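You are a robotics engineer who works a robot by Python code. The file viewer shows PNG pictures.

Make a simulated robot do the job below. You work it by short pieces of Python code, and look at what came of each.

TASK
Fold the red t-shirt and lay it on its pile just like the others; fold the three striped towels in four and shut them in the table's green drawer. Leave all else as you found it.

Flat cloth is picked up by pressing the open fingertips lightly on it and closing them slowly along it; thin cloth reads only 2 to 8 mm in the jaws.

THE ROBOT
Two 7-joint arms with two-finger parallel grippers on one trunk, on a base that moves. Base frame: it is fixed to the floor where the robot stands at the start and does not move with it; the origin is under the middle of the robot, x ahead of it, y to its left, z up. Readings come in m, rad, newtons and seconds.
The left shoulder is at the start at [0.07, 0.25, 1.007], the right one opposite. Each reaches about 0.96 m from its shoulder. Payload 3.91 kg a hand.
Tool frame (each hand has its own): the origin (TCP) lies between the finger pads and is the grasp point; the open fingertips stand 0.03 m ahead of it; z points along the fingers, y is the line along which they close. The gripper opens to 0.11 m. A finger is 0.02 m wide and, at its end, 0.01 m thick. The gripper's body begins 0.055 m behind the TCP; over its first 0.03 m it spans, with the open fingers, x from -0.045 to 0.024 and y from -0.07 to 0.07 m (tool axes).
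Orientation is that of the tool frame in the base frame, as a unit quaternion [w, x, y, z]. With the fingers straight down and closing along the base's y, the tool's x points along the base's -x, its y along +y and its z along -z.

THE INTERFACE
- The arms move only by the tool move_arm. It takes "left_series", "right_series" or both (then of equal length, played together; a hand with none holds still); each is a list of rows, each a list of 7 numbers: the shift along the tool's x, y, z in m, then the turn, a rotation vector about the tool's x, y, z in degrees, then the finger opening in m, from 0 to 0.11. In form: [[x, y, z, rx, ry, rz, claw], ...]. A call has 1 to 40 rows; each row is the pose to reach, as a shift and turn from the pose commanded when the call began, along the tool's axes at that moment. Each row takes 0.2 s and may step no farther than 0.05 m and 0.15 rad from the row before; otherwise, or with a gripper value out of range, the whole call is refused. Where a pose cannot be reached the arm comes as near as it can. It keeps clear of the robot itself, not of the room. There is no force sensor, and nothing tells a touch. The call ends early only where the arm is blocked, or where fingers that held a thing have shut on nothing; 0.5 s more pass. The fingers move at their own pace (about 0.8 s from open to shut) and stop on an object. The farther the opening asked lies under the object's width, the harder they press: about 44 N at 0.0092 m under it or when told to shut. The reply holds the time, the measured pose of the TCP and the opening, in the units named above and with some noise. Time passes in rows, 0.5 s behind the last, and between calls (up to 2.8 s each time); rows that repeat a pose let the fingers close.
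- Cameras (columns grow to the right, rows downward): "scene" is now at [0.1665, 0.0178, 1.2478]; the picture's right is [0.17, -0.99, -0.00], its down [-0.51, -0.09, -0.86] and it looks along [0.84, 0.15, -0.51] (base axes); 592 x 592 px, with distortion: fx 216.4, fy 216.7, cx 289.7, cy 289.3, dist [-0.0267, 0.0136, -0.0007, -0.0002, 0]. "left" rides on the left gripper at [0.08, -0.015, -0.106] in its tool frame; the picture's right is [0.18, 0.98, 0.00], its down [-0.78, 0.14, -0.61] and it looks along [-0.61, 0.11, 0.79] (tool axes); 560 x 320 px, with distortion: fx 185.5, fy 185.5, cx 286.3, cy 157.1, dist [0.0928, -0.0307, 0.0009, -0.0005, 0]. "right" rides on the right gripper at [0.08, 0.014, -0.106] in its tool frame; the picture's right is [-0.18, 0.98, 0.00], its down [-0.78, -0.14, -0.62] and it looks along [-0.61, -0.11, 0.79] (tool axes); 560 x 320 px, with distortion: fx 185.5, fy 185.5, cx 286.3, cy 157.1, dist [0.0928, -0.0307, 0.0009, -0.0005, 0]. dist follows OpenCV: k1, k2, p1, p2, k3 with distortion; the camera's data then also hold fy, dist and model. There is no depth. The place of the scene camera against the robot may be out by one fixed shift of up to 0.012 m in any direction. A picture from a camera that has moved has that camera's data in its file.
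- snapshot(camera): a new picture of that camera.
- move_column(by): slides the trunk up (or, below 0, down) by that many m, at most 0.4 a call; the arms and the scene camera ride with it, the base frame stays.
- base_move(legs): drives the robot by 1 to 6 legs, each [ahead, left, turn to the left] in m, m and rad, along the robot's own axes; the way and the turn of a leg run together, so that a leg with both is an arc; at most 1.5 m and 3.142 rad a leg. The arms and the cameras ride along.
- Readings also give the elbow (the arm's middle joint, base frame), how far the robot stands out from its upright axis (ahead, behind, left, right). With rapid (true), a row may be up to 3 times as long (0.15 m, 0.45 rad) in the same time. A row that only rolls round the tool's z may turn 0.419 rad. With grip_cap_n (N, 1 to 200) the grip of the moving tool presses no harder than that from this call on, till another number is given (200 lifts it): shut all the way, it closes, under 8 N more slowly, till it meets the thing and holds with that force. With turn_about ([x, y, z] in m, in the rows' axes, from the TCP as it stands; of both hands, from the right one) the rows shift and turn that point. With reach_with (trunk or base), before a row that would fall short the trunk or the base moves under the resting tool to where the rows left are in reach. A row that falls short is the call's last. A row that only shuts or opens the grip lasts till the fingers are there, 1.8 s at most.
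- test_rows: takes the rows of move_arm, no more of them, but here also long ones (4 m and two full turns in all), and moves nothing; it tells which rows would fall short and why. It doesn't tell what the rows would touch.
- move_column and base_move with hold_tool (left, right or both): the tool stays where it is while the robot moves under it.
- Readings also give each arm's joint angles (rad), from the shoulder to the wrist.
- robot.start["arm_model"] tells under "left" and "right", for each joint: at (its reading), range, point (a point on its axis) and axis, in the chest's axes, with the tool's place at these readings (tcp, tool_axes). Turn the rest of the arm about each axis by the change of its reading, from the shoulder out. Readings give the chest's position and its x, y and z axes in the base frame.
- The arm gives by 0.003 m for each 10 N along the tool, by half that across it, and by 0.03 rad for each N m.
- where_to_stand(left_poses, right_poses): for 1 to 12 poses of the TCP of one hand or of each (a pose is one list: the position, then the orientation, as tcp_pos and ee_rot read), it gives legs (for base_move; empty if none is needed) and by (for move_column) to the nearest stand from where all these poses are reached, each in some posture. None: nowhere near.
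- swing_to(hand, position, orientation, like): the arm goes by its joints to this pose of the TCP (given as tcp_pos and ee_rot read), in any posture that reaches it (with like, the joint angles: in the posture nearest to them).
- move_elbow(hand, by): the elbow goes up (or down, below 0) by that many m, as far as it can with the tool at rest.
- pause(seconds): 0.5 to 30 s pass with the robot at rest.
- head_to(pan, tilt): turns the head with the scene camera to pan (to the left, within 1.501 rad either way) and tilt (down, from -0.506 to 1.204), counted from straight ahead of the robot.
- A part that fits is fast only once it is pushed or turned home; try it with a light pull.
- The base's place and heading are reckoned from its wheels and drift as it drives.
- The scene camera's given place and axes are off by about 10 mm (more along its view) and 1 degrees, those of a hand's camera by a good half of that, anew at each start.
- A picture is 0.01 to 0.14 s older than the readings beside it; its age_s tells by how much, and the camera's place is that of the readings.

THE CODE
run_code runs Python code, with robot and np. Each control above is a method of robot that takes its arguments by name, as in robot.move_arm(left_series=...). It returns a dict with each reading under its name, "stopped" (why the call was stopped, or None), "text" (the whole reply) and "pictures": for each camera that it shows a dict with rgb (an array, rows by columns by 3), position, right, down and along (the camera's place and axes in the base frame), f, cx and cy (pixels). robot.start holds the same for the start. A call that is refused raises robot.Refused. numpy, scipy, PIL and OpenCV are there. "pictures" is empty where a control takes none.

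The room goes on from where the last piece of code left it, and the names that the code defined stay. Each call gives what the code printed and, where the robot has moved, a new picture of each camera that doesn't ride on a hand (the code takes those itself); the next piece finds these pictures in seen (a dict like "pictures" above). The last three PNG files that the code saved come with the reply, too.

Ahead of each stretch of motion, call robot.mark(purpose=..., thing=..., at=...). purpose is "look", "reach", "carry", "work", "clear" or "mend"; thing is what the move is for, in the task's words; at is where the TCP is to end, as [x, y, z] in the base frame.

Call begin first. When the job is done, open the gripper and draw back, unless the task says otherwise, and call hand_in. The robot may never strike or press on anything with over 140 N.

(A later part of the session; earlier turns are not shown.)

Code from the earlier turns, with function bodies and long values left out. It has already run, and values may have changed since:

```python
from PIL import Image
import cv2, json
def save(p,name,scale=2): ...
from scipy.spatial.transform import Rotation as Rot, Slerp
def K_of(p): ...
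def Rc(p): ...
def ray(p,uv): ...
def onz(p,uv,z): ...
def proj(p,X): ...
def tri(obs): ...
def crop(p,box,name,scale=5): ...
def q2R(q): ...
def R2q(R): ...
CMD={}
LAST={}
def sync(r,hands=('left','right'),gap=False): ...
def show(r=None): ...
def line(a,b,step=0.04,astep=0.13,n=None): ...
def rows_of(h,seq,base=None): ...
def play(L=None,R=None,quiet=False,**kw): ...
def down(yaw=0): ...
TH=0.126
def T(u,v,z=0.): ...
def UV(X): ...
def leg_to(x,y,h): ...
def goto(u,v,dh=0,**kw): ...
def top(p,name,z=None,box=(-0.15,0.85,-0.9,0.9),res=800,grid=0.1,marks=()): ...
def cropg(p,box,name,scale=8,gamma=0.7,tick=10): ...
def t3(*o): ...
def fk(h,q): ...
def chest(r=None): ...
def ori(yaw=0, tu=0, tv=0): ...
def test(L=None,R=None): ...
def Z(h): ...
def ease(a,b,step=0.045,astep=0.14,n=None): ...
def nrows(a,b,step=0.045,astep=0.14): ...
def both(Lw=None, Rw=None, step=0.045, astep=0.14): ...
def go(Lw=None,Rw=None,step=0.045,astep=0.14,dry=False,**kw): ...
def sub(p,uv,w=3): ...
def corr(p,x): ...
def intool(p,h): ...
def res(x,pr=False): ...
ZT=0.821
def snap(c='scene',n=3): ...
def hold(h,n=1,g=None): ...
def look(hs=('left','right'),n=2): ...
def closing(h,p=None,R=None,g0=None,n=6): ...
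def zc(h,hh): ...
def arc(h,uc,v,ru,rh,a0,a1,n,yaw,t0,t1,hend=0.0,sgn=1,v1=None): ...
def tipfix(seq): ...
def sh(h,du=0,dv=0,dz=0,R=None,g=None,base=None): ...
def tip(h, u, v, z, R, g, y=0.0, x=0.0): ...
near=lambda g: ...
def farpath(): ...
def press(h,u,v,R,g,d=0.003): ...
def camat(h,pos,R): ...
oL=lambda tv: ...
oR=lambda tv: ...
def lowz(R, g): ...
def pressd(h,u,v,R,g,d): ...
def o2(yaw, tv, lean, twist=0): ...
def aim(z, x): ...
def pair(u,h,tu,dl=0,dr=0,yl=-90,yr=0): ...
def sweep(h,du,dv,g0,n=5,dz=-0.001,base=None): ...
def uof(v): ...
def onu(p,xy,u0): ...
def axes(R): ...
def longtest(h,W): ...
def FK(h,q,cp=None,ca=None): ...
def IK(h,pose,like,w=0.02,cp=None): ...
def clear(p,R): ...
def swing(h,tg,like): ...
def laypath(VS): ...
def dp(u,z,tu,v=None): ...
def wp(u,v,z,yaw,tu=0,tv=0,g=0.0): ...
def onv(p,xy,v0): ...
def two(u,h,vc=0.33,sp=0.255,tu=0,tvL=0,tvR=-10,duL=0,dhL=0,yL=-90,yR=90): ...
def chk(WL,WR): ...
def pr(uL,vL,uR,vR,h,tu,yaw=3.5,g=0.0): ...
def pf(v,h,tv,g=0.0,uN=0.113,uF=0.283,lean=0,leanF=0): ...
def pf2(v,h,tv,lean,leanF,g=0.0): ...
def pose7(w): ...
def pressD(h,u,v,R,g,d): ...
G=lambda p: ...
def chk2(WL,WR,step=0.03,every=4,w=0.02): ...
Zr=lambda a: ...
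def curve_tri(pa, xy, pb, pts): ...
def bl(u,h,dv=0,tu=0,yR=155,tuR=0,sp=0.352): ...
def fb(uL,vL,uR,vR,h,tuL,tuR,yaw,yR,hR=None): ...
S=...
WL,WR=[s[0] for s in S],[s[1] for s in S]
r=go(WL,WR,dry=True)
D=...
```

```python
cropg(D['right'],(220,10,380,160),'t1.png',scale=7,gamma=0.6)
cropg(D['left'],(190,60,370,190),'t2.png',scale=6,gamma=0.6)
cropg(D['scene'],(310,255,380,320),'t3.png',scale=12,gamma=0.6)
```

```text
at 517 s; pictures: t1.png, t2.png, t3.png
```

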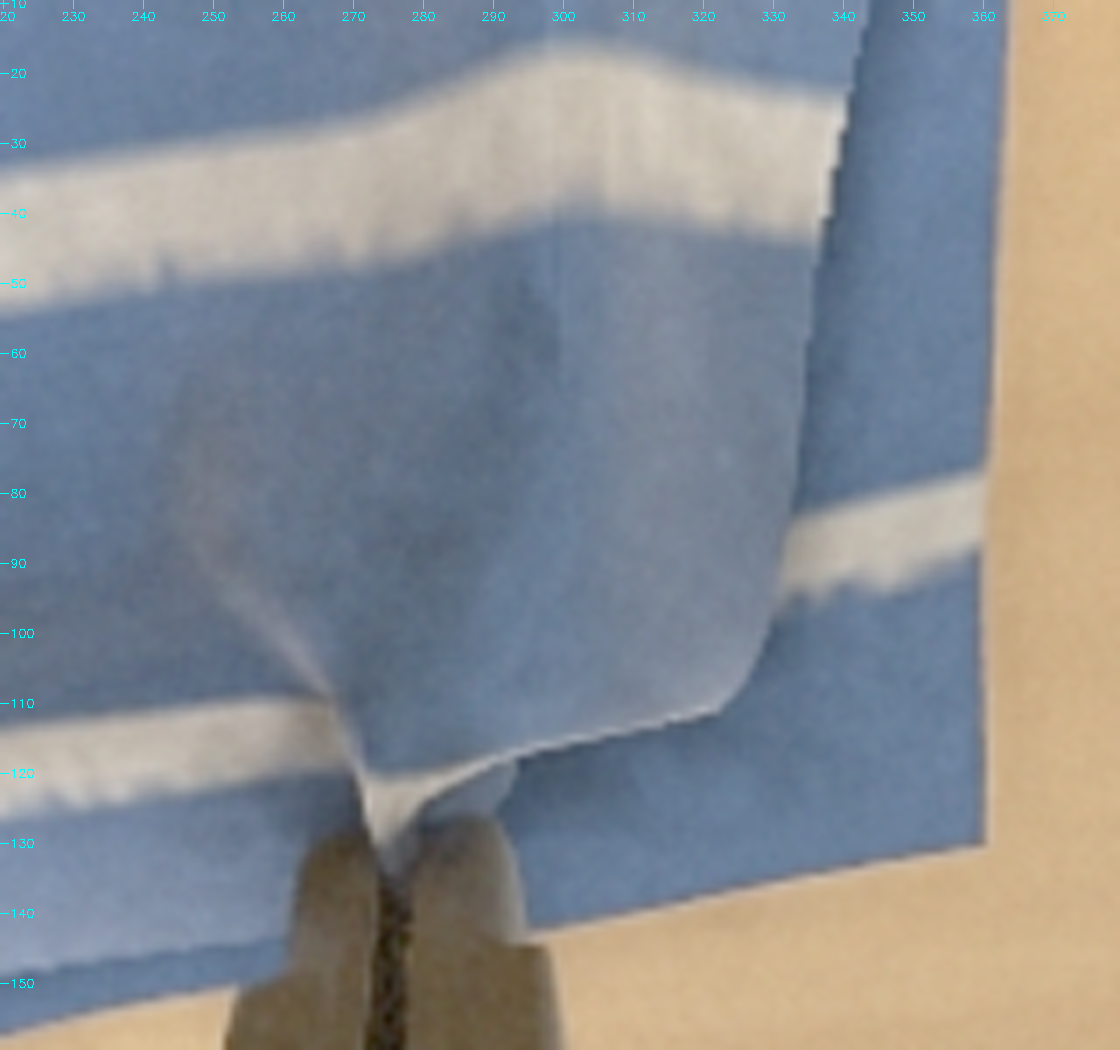

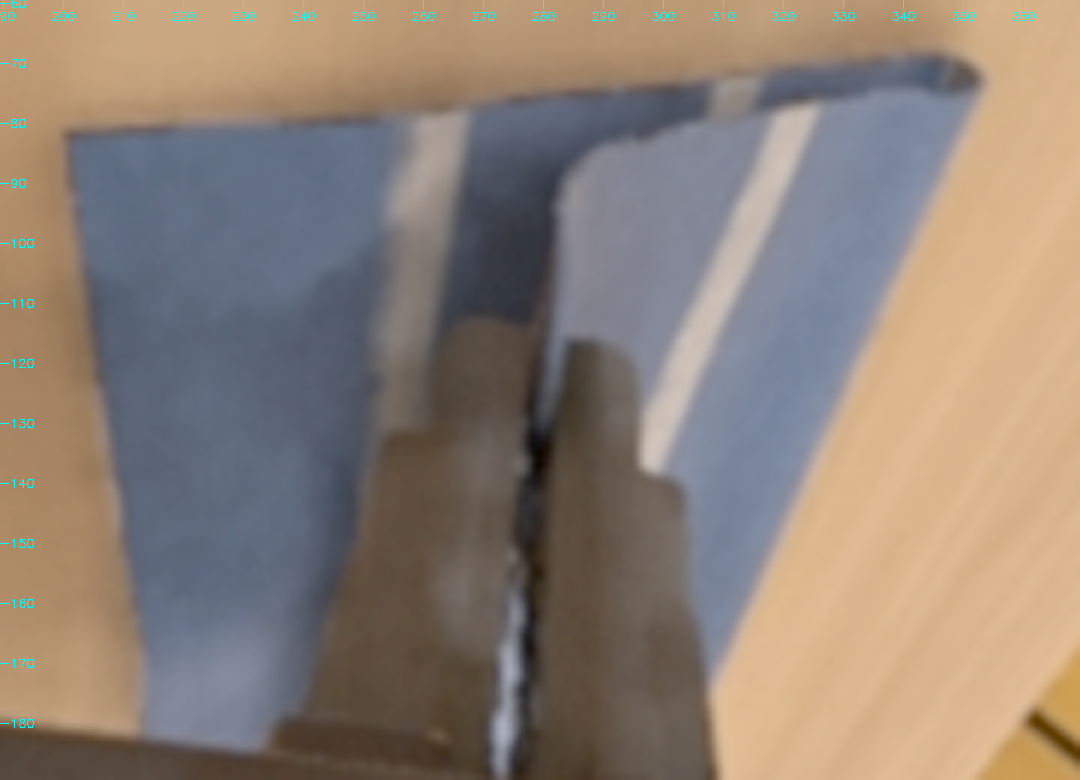

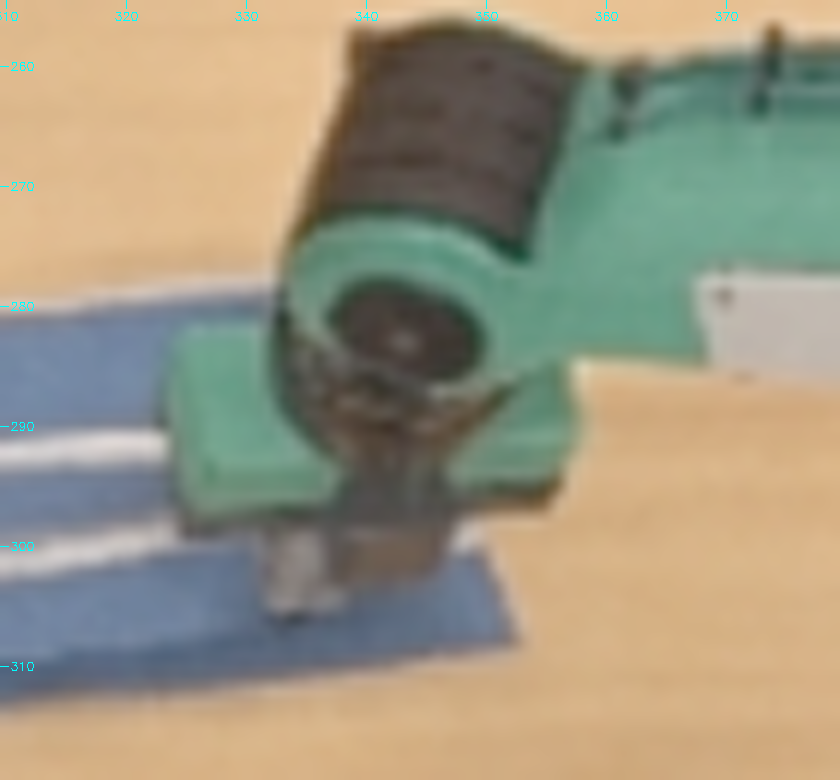

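```python
def caps(h,q,cp=None):
    p,R,J=FK(h,q,cp); J=[np.array(j) for j in J]
    z=R.apply([0,0,1]); f=J[5]-J[4]; f/=np.linalg.norm(f); a6=np.cross(f,z); n=np.linalg.norm(a6); a6=a6/n if n>1e-6 else R.apply([1,0,0])
    A=lambda v:p+R.apply(v)
    return {'up':(J[1],J[3],0.07),'fore':(J[3],J[4],0.06),'fore2':(J[4],J[5],0.048),'wrist':(J[5]-0.025*a6,J[5]+0.025*a6,0.052),'neck':(J[5],A([0,0,-0.12]),0.042),
            'body':(A([0,-0.045,-0.088]),A([0,0.045,-0.088]),0.036),'back':(A([-0.028,0,-0.07]),A([-0.028,0,-0.09]),0.022),'cam':(A([0.08,-0.015,-0.115]),A([0.08,0.015,-0.115]),0.026),'fing':(A([0,0,0.025]),A([0,0,-0.055]),0.02)}
def segd(a,b):
    t=np.linspace(0,1,12)[:,None]; P=a[0]+(a[1]-a[0])*t; Q=b[0]+(b[1]-b[0])*t
    return np.linalg.norm(P[:,None]-Q[None],axis=2).min()-a[2]-b[2]
def clear(qL,qR,cp=None):
    A,B=caps('left',qL,cp),caps('right',qR,cp)
    return min((round(segd(A[i],B[j]),3),i,j) for i in A for j in B)
def chk3(WL,WR,step=0.04,every=3):
    L,R=both(WL,WR,step); qL=np.array(LAST['left_joint angles']); qR=np.array(LAST['right_joint angles']); worst=(9,)
    n=len(L or R)
    for i in range(n):
        eL=eR=0
        if L: qL,eL=IK('left',L[i],qL)
        if R: qR,eR=IK('right',R[i],qR)
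        c=clear(qL,qR); worst=min(worst,c)
        if i%every==every-1 or i==n-1: print(i,qL.round(2),round(eL,2),qR.round(2),round(eR,2),c)
    print('worst',worst)
RL=Zr(6)*ori(-90,45,-4); RR=CMD['right'][1]
l0=tip('left',0.112,0.51,ZT+0.014,RL,0.0)
l1=tip('left',0.112,0.51,ZT+0.014,RL,0.026,y=-0.013)
l2=(l1[0]-RL.apply([0,0,0.05]),RL,0.03)
r0=CMD['right']; r1=sh('right',0,-0.010,0.001,g=0.03); r2=sh('right',0.0,-0.012,0.05,g=0.035)
l3=tip('left',0.09,0.44,ZT+0.11,Zr(6)*ori(-45,26,0),0.045); r3=tip('right',0.21,0.22,ZT+0.115,Zr(6)*ori(179.9,-5,0),0.045)
l4=tip('left',0.115,0.32,ZT+0.10,Zr(6)*ori(0,9,0),0.05); r4=tip('right',0.24,0.315,ZT+0.10,Zr(6)*ori(179.9,-12,0),0.05)
WL=[l0,l1,l2,l3,l4]; WR=[r0,r1,r2,r3,r4]
chk3(WL,WR); go(WL,WR,dry=True)
```

```text
2 [ 0.58  0.78 -1.5   1.95 -0.17 -1.18  0.12] 0.0 [ 1.14  0.65 -1.77  1.68  1.08 -1.13 -2.06] 0.0 (np.float64(0.252), 'back', 'body')
5 [ 0.56  0.73 -1.39  2.05 -0.01 -1.37  0.23] 0.0 [ 1.2   0.59 -1.73  1.63  1.21 -1.22 -2.12] 0.0 (np.float64(0.217), 'back', 'body')
8 [ 0.54  0.61 -1.22  2.05  0.21 -1.54  0.44] 0.0 [ 1.23  0.46 -1.69  1.44  1.34 -1.31 -2.22] 0.0 (np.float64(0.168), 'back', 'body')
11 [ 0.52  0.41 -1.08  1.93  0.31 -1.7   0.7 ] 0.0 [ 1.24  0.31 -1.66  1.25  1.42 -1.37 -2.29] 0.0 (np.float64(0.109), 'back', 'body')
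14 [ 0.5   0.19 -0.95  1.74  0.34 -1.79  0.96] 0.0 [ 1.22  0.15 -1.65  1.02  1.48 -1.42 -2.36] 0.0 (np.float64(0.068), 'wrist', 'wrist')
15 [ 0.5   0.13 -0.91  1.68  0.34 -1.8   1.05] 0.0 [ 1.22  0.09 -1.64  0.93  1.49 -1.43 -2.4 ] 0.0 (np.float64(0.052), 'wrist', 'fore2')
worst (np.float64(0.052), 'wrist', 'fore2')
every row is in reach
at 517 s; pictures: scene
```

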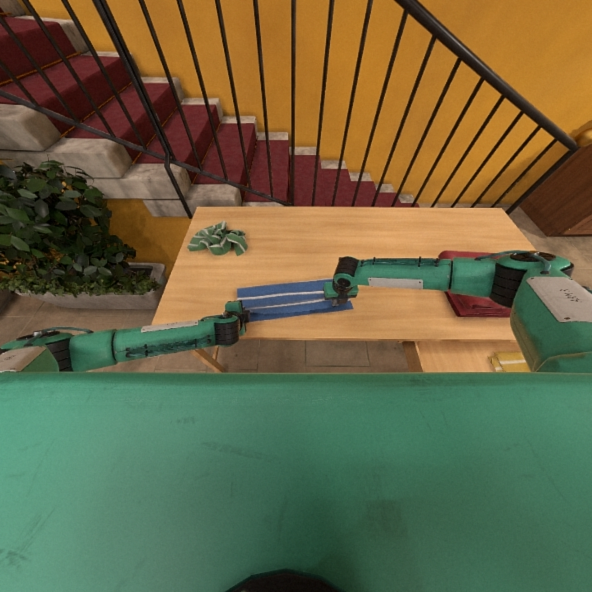

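```python
robot.mark(purpose='clear',thing='blue striped towel',at=[float(x) for x in l3[0]])
L=[l0,l0]+[(l0[0]+(l1[0]-l0[0])*k,RL,0.026*k) for k in (0.5,1,1)]
R=[r0,r0]+[(r0[0]+(r1[0]-r0[0])*k,RR,0.03*k) for k in (0.5,1,1)]
L+=line(l1,l2,n=2)+line(l2,l3,n=7); R+=line(r1,r2,n=2)+line(r2,r3,n=7)
play(L,R)
D=look(('left','right','scene'),2)
top(G(D['scene']),'t1.png',z=ZT+0.005,box=(0.0,0.35,0.0,0.6),res=1800,grid=0.05)
top(G(D['right']),'t2.png',z=ZT+0.005,box=(0.0,0.35,0.0,0.6),res=1800,grid=0.05);
```

```text
left [0.7492 0.6398 0.9578] cmd [0.7495 0.6398 0.958 ] gap 0.0455 roterr 0.1 elbow [0.4912, 0.9458, 1.096] q [0.538, 0.569, -1.169, 2.051, 0.272, -1.595, 0.531]
right [0.9103 0.4404 0.9689] cmd [0.9115 0.4402 0.9689] gap 0.0438 roterr 0.4 elbow [0.759, 0.1292, 1.2691] q [1.248, 0.415, -1.679, 1.395, 1.374, -1.342, -2.236]
t 521.3 base [0.2919, 0.4698, 0.117] chest [0.297, 0.4694, 1.3895] stopped None
at 521 s; pictures: scene, hands.png, t1.png, t2.png
```

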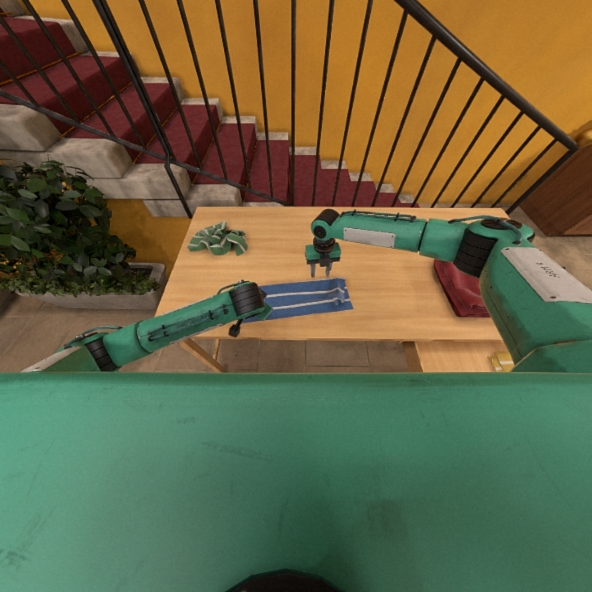

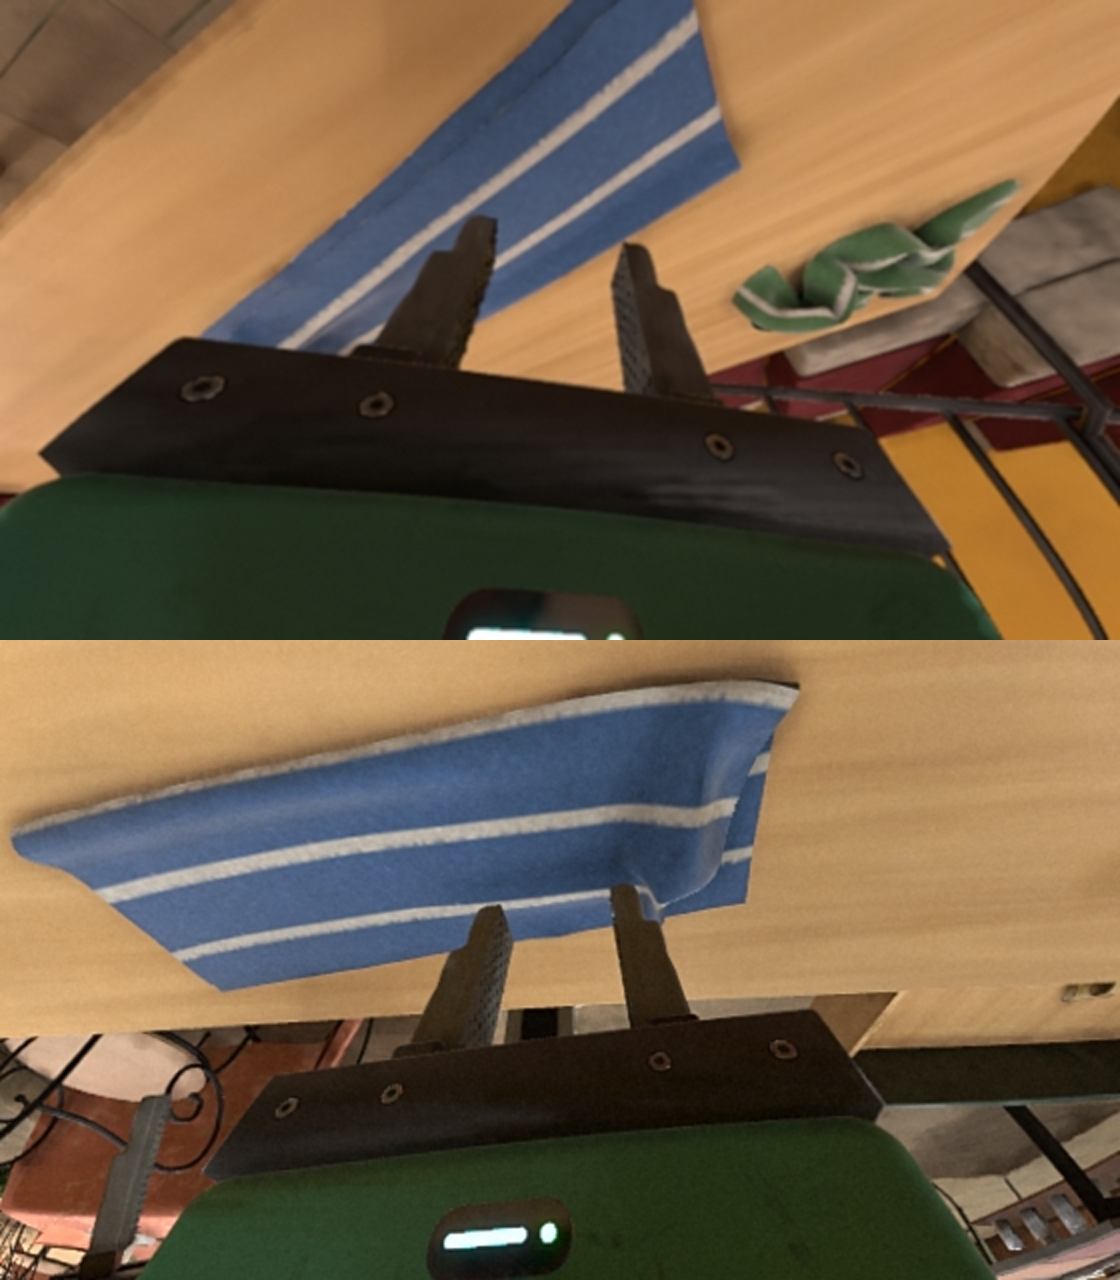

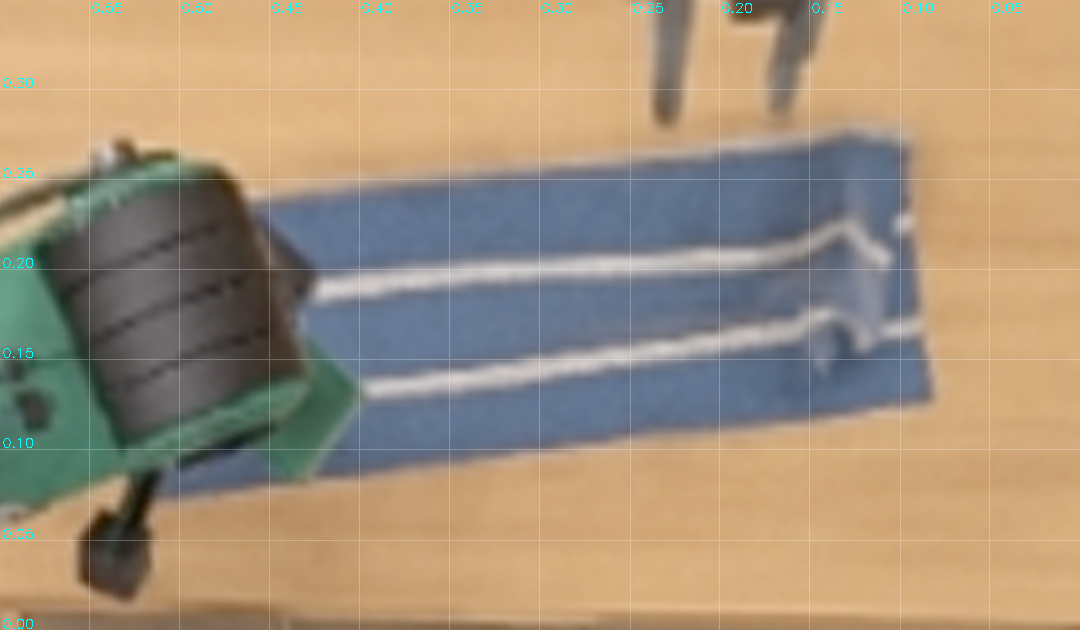

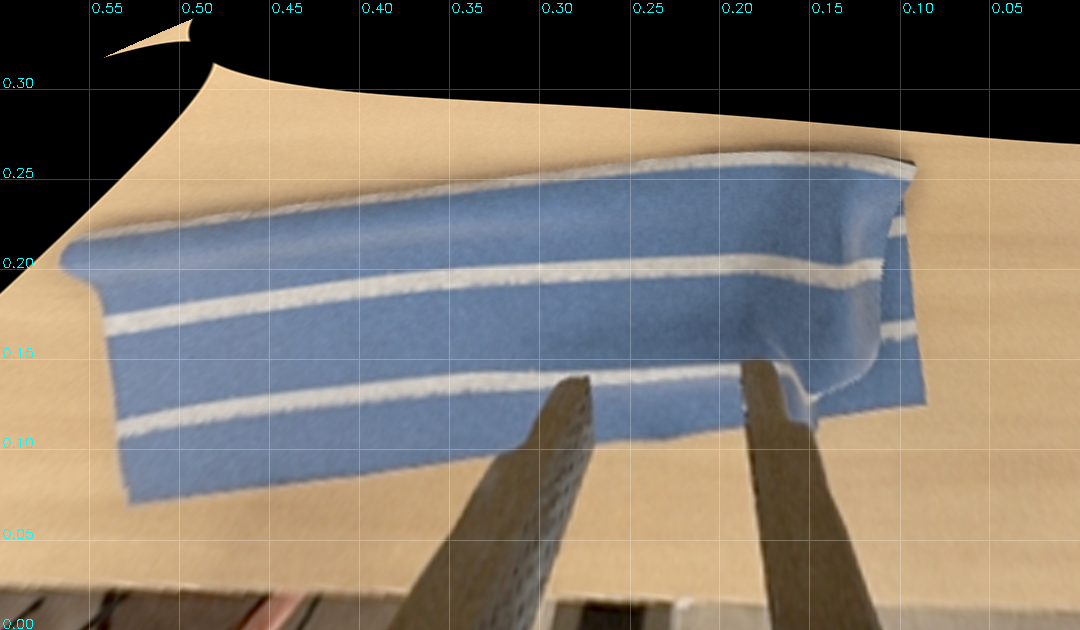

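```python
def mid(u,v,yaw,sp,h,g,tN=7,tF=-9,tilt=0,d=None):
    # two hands back to back; left = near hand, right = far hand at yaw 0. tilt: about the line through both
    Z=Zr(yaw); e=np.array([np.cos(np.radians(yaw)),np.sin(np.radians(yaw))]); out=[]
    Tl=Rot.from_rotvec(np.radians(tilt)*np.array([np.cos(TH),np.sin(TH),0]))
    for hnd,s_,R in (('left',-1,ori(0,tN,0)),('right',1,ori(179.99,tF,0))):
        R=Z*Tl*R; c=np.array([u,v])+s_*e*sp/2
        out.append(tip(hnd,c[0],c[1],h,R,g) if d is None else pressd(hnd,c[0],c[1],R,g,d))
    return tuple(out)
S=[mid(0.176,0.3145,6.3,0.106,ZT+0.06,0.06)]
WL=[tip('left',0.105,0.36,ZT+0.10,Zr(6)*ori(-15,14,0),0.055),S[0][0]]; WR=[tip('right',0.235,0.29,ZT+0.10,Zr(6)*ori(179.9,-9,0),0.055),S[0][1]]
chk3(WL,WR); r=go(WL,WR,dry=True)
robot.mark(purpose='reach',thing='blue striped towel',at=[float(x) for x in WL[-1][0]])
go(WL,WR,step=[0.04,0.025]); print(clear(np.array(LAST['left_joint angles']),np.array(LAST['right_joint angles'])))
D=look(('left','right','scene'),2)
top(G(D['left']),'t1.png',z=ZT+0.005,box=(0.0,0.35,0.0,0.6),res=1800,grid=0.05)
top(G(D['right']),'t2.png',z=ZT+0.005,box=(0.0,0.35,0.0,0.6),res=1800,grid=0.05);
```

```text
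2 [ 0.52  0.39 -1.07  1.91  0.33 -1.7   0.74] 0.0 [ 1.23  0.28 -1.67  1.2   1.42 -1.37 -2.3 ] 0.0 (np.float64(0.103), 'back', 'body')
5 [ 0.5   0.22 -0.98  1.73  0.36 -1.73  0.93] 0.0 [ 1.2   0.15 -1.66  1.03  1.44 -1.37 -2.35] 0.0 (np.float64(0.059), 'wrist', 'wrist')
7 [ 0.5   0.1  -0.93  1.55  0.35 -1.71  1.04] 0.0 [ 1.17  0.09 -1.68  0.95  1.43 -1.34 -2.36] 0.0 (np.float64(0.018), 'wrist', 'fore2')
worst (np.float64(0.018), 'wrist', 'fore2')
every row is in reach
left [0.807  0.5153 0.9107] cmd [0.8083 0.5159 0.9108] gap 0.0595 roterr 0.3 elbow [0.526, 0.7709, 1.0431] q [0.49, 0.096, -0.923, 1.56, 0.339, -1.721, 1.037]
right [0.9182 0.5421 0.9131] cmd [0.9195 0.5426 0.9136] gap 0.0608 roterr 0.3 elbow [0.7569, 0.2541, 1.2302] q [1.166, 0.096, -1.672, 0.974, 1.419, -1.34, -2.351]
t 523.5 base [0.2919, 0.4698, 0.117] chest [0.2971, 0.4691, 1.3897] stopped None
(np.float64(0.019), 'wrist', 'fore2')
at 524 s; pictures: scene, hands.png, t1.png, t2.png
```

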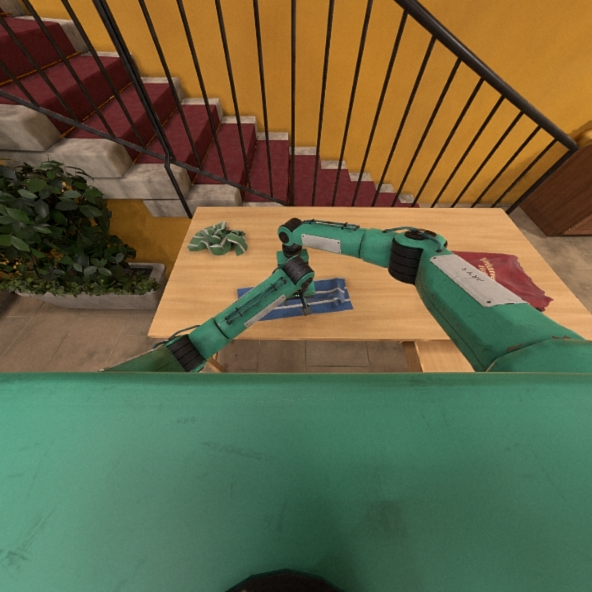

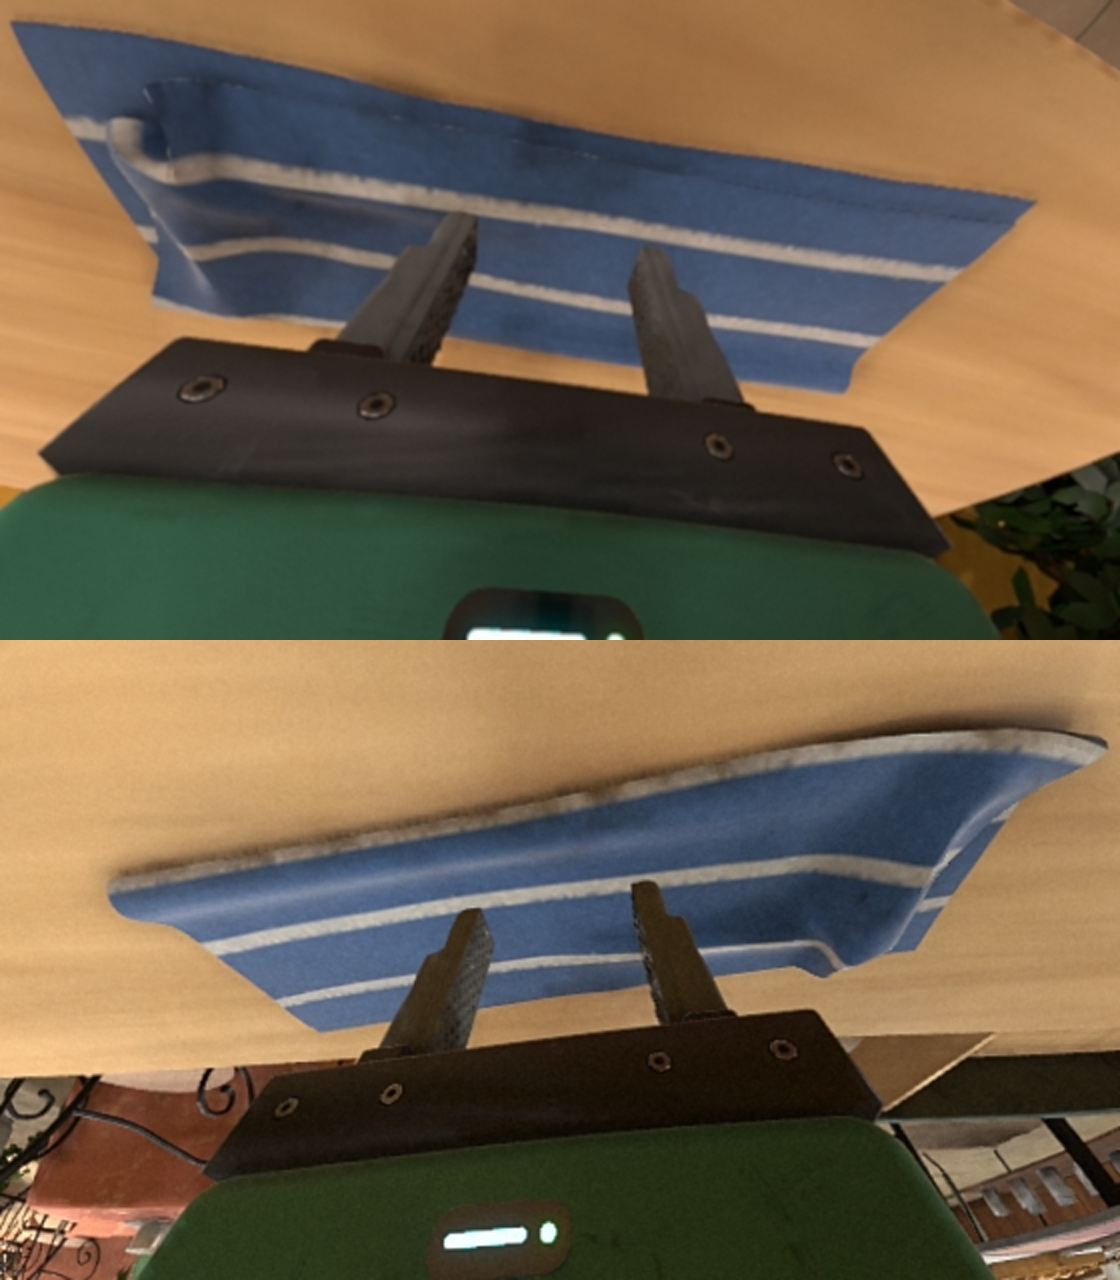

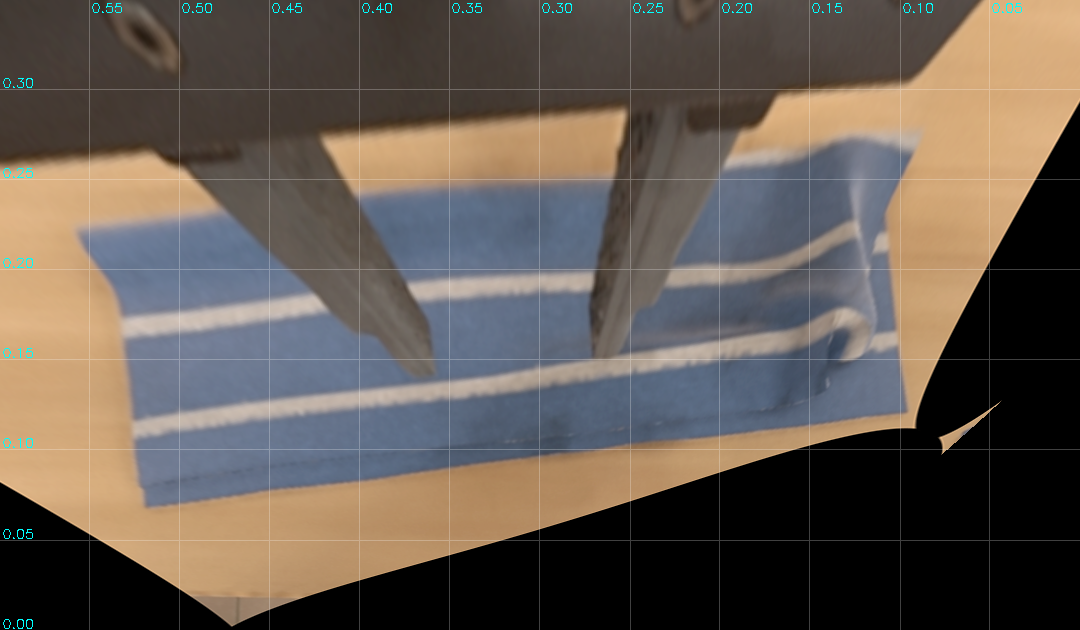

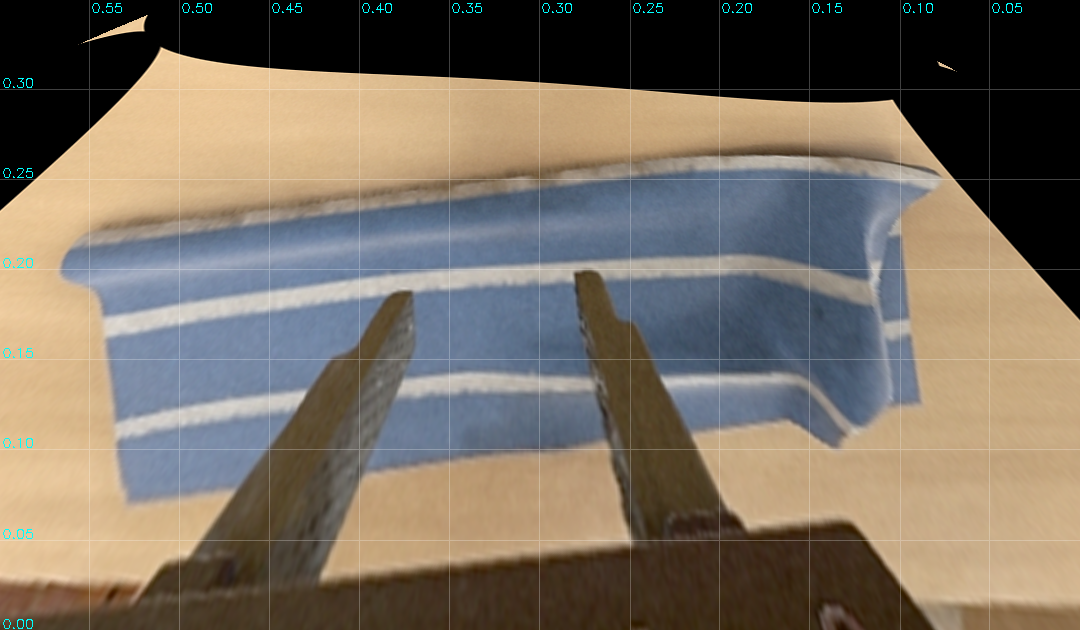

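```python
g=0.062
A_=mid(0.179,0.3175,6.6,0.10,ZT+0.02,g,9,-10); B_=mid(0.179,0.3175,6.6,0.10,0,g,9,-10,d=0.001)
WL=[A_[0],B_[0]]; WR=[A_[1],B_[1]]
chk3(WL,WR)
robot.mark(purpose='reach',thing='blue striped towel',at=[float(x) for x in WL[-1][0]])
L,R=both(WL,WR,[0.02,0.008])
L+=[B_[0]]+closing('left',B_[0][0],B_[0][1],g,8); R+=[B_[1]]+closing('right',B_[1][0],B_[1][1],g,8)
r=play(L,R)
D=look(('left','right'),2)
```

```text
2 [ 0.46  0.09 -0.95  1.42  0.29 -1.54  1.03] 0.0 [ 1.08 -0.01 -1.68  0.72  1.42 -1.28 -2.49] 0.0 (np.float64(0.016), 'wrist', 'fore2')
worst (np.float64(0.016), 'wrist', 'fore2')
left [0.8115 0.5198 0.8523] cmd [0.8129 0.5194 0.8502] gap 0.0068 roterr 0.4 elbow [0.516, 0.772, 1.037] q [0.463, 0.101, -0.96, 1.436, 0.29, -1.553, 1.037]
right [0.9187 0.5459 0.8568] cmd [0.9196 0.5457 0.8533] gap 0.0022 roterr 0.4 elbow [0.7399, 0.29, 1.2029] q [1.093, 0.002, -1.698, 0.759, 1.422, -1.276, -2.461]
t 533.2 base [0.2919, 0.4698, 0.117] chest [0.2954, 0.4688, 1.3892] stopped None
at 533 s; pictures: scene, hands.png
```

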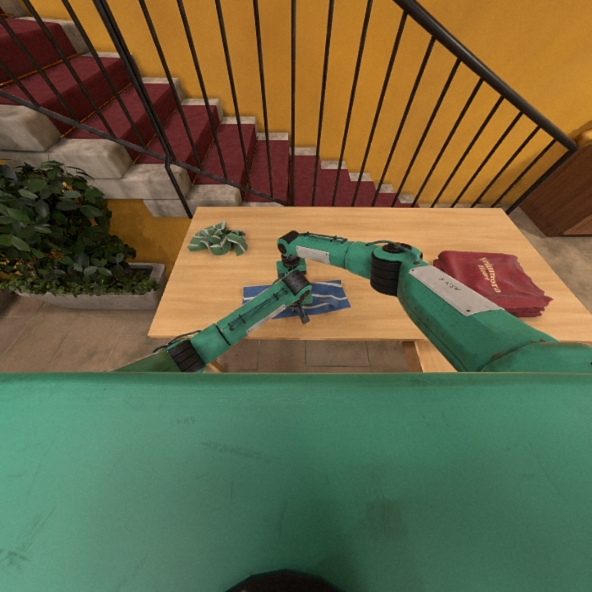

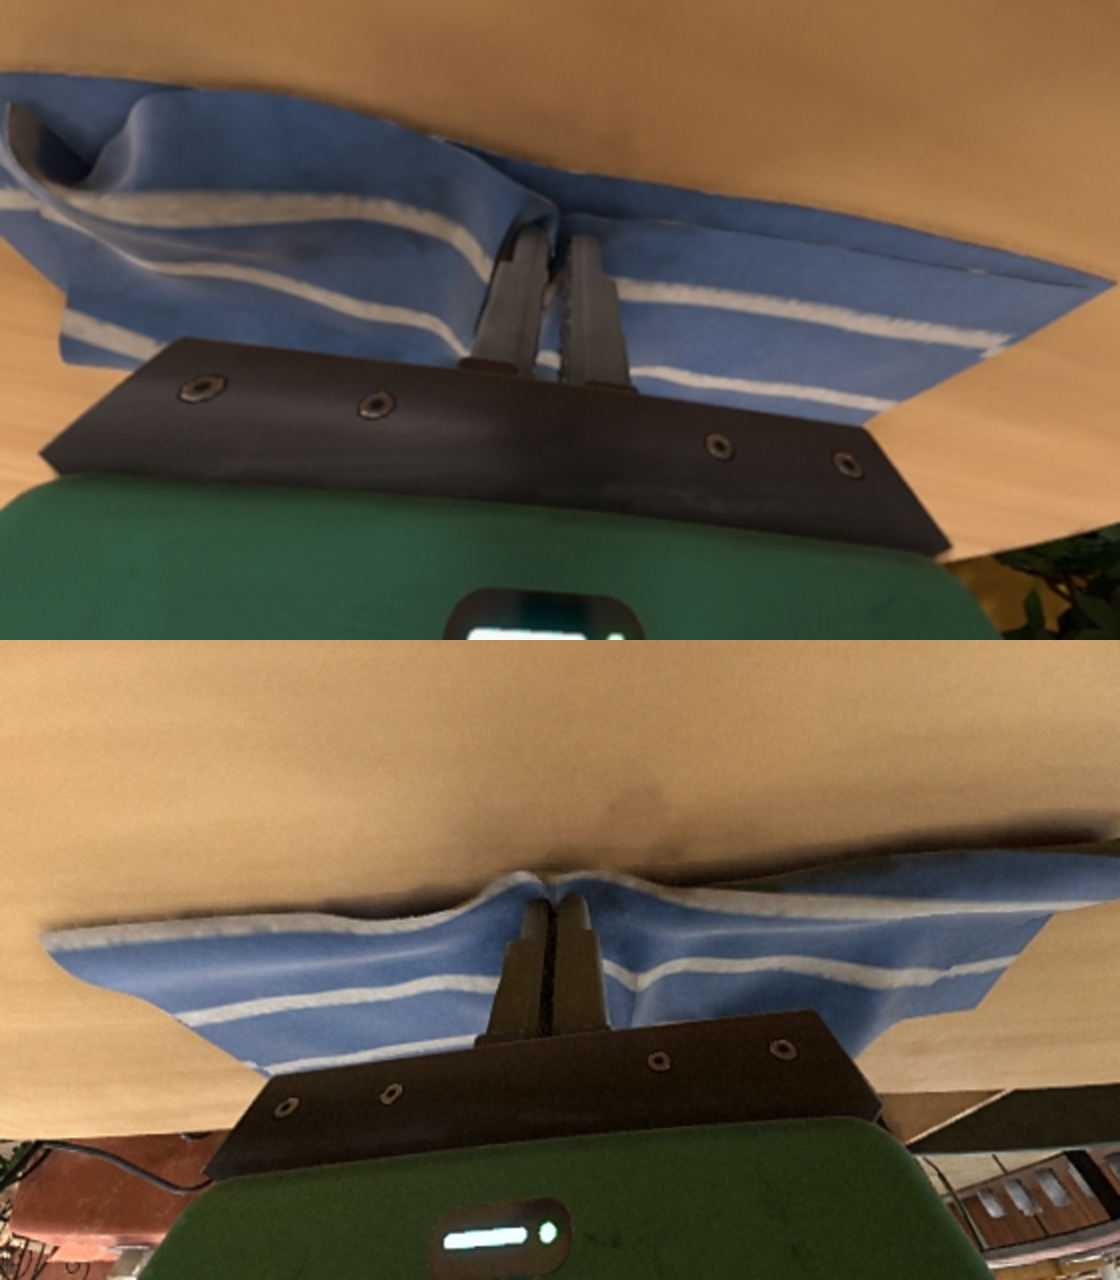

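```python
D=look(('left','right','scene'),3)
top(G(D['left']),'t1.png',z=ZT+0.005,box=(0.0,0.35,0.0,0.6),res=1800,grid=0.05)
top(G(D['right']),'t2.png',z=ZT+0.005,box=(0.0,0.35,0.0,0.6),res=1800,grid=0.05)
a=cv2.resize(G(D['left'])['rgb'][40:190,170:370],None,fx=5,fy=5,interpolation=cv2.INTER_CUBIC); b=cv2.resize(G(D['right'])['rgb'][90:210,180:380],None,fx=5,fy=5,interpolation=cv2.INTER_CUBIC)
Image.fromarray(np.vstack([a,b])).save('t3.png')
```

```text
at 533 s; pictures: t1.png, t2.png, t3.png
```

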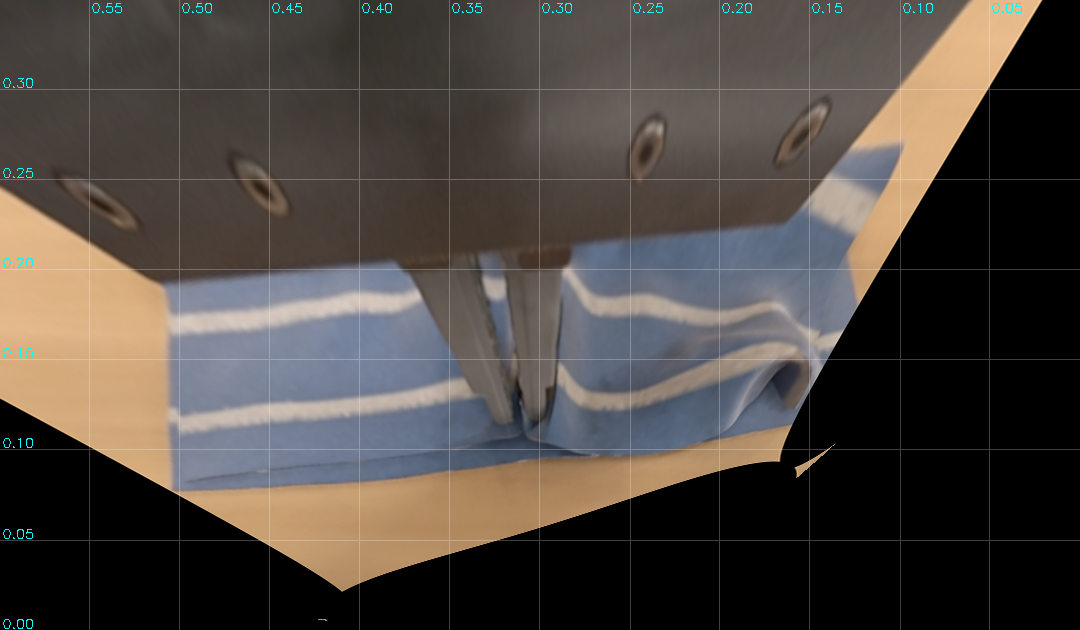

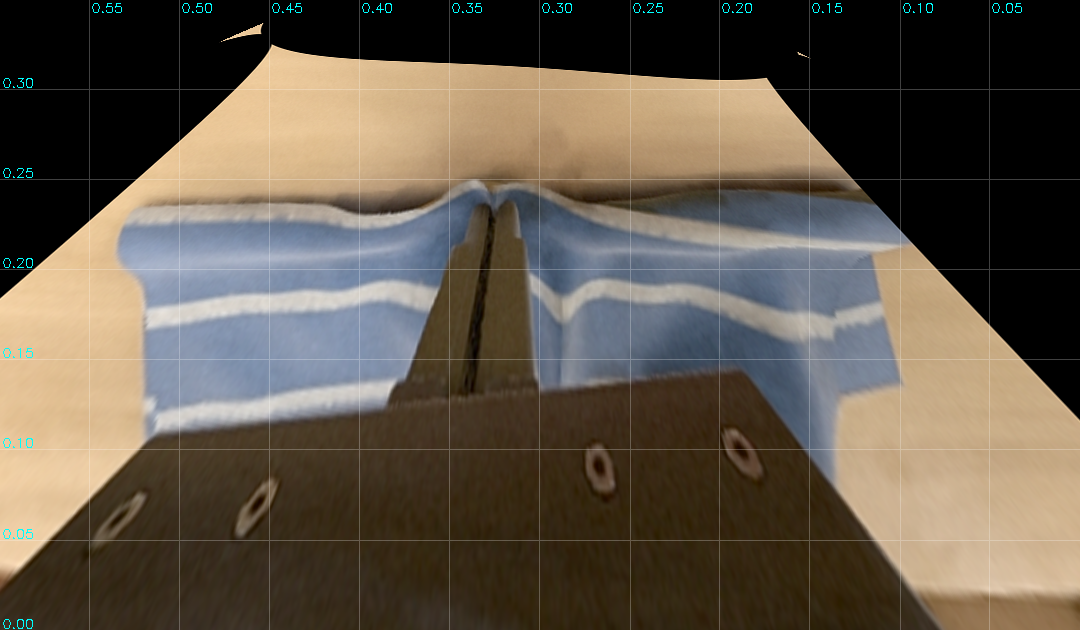

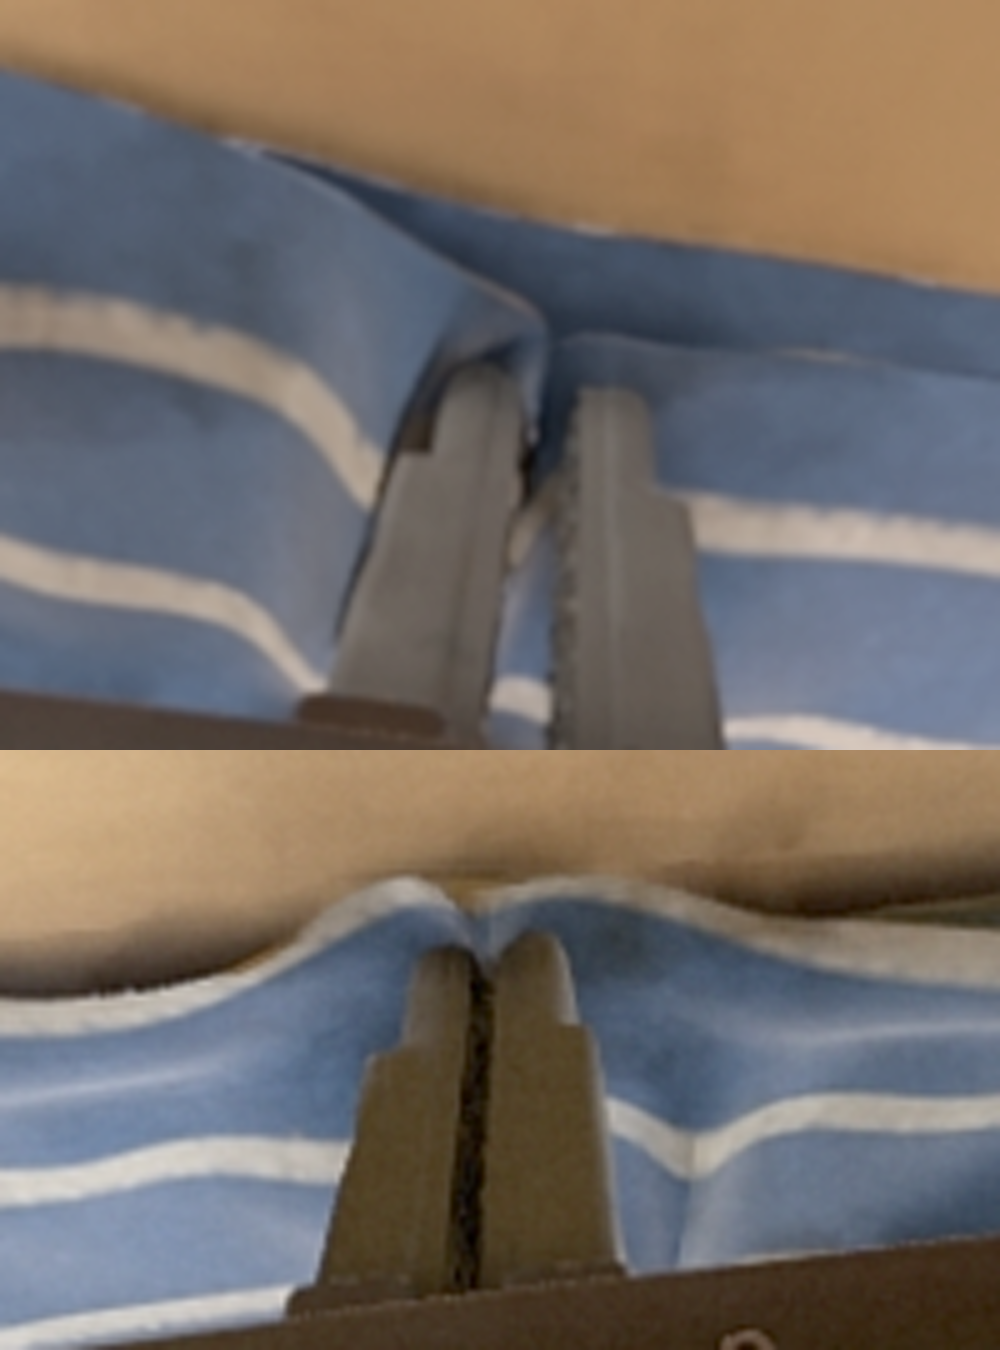

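```python
A_=mid(0.179,0.3175,6.6,0.102,ZT+0.07,0.0,9,-10)
robot.mark(purpose='work',thing='blue striped towel',at=[float(x) for x in A_[0][0]])
go([A_[0]],[A_[1]],step=0.015)
D=look(('left','right','scene'),2)
cropg(D['scene'],(220,250,380,340),'t1.png',scale=7,gamma=0.7)
```

```text
left [0.8113 0.5191 0.9205] cmd [0.8119 0.5192 0.9206] gap 0.003 roterr 0.2 elbow [0.527, 0.775, 1.0442] q [0.494, 0.106, -0.923, 1.588, 0.318, -1.723, 1.047]
right [0.9194 0.5457 0.9231] cmd [0.9206 0.5459 0.9235] gap 0.0022 roterr 0.6 elbow [0.7599, 0.2589, 1.2369] q [1.187, 0.084, -1.681, 0.967, 1.443, -1.365, -2.356]
t 534.7 base [0.2919, 0.4698, 0.117] chest [0.2971, 0.4693, 1.3892] stopped None
at 535 s; pictures: scene, hands.png, t1.png
```

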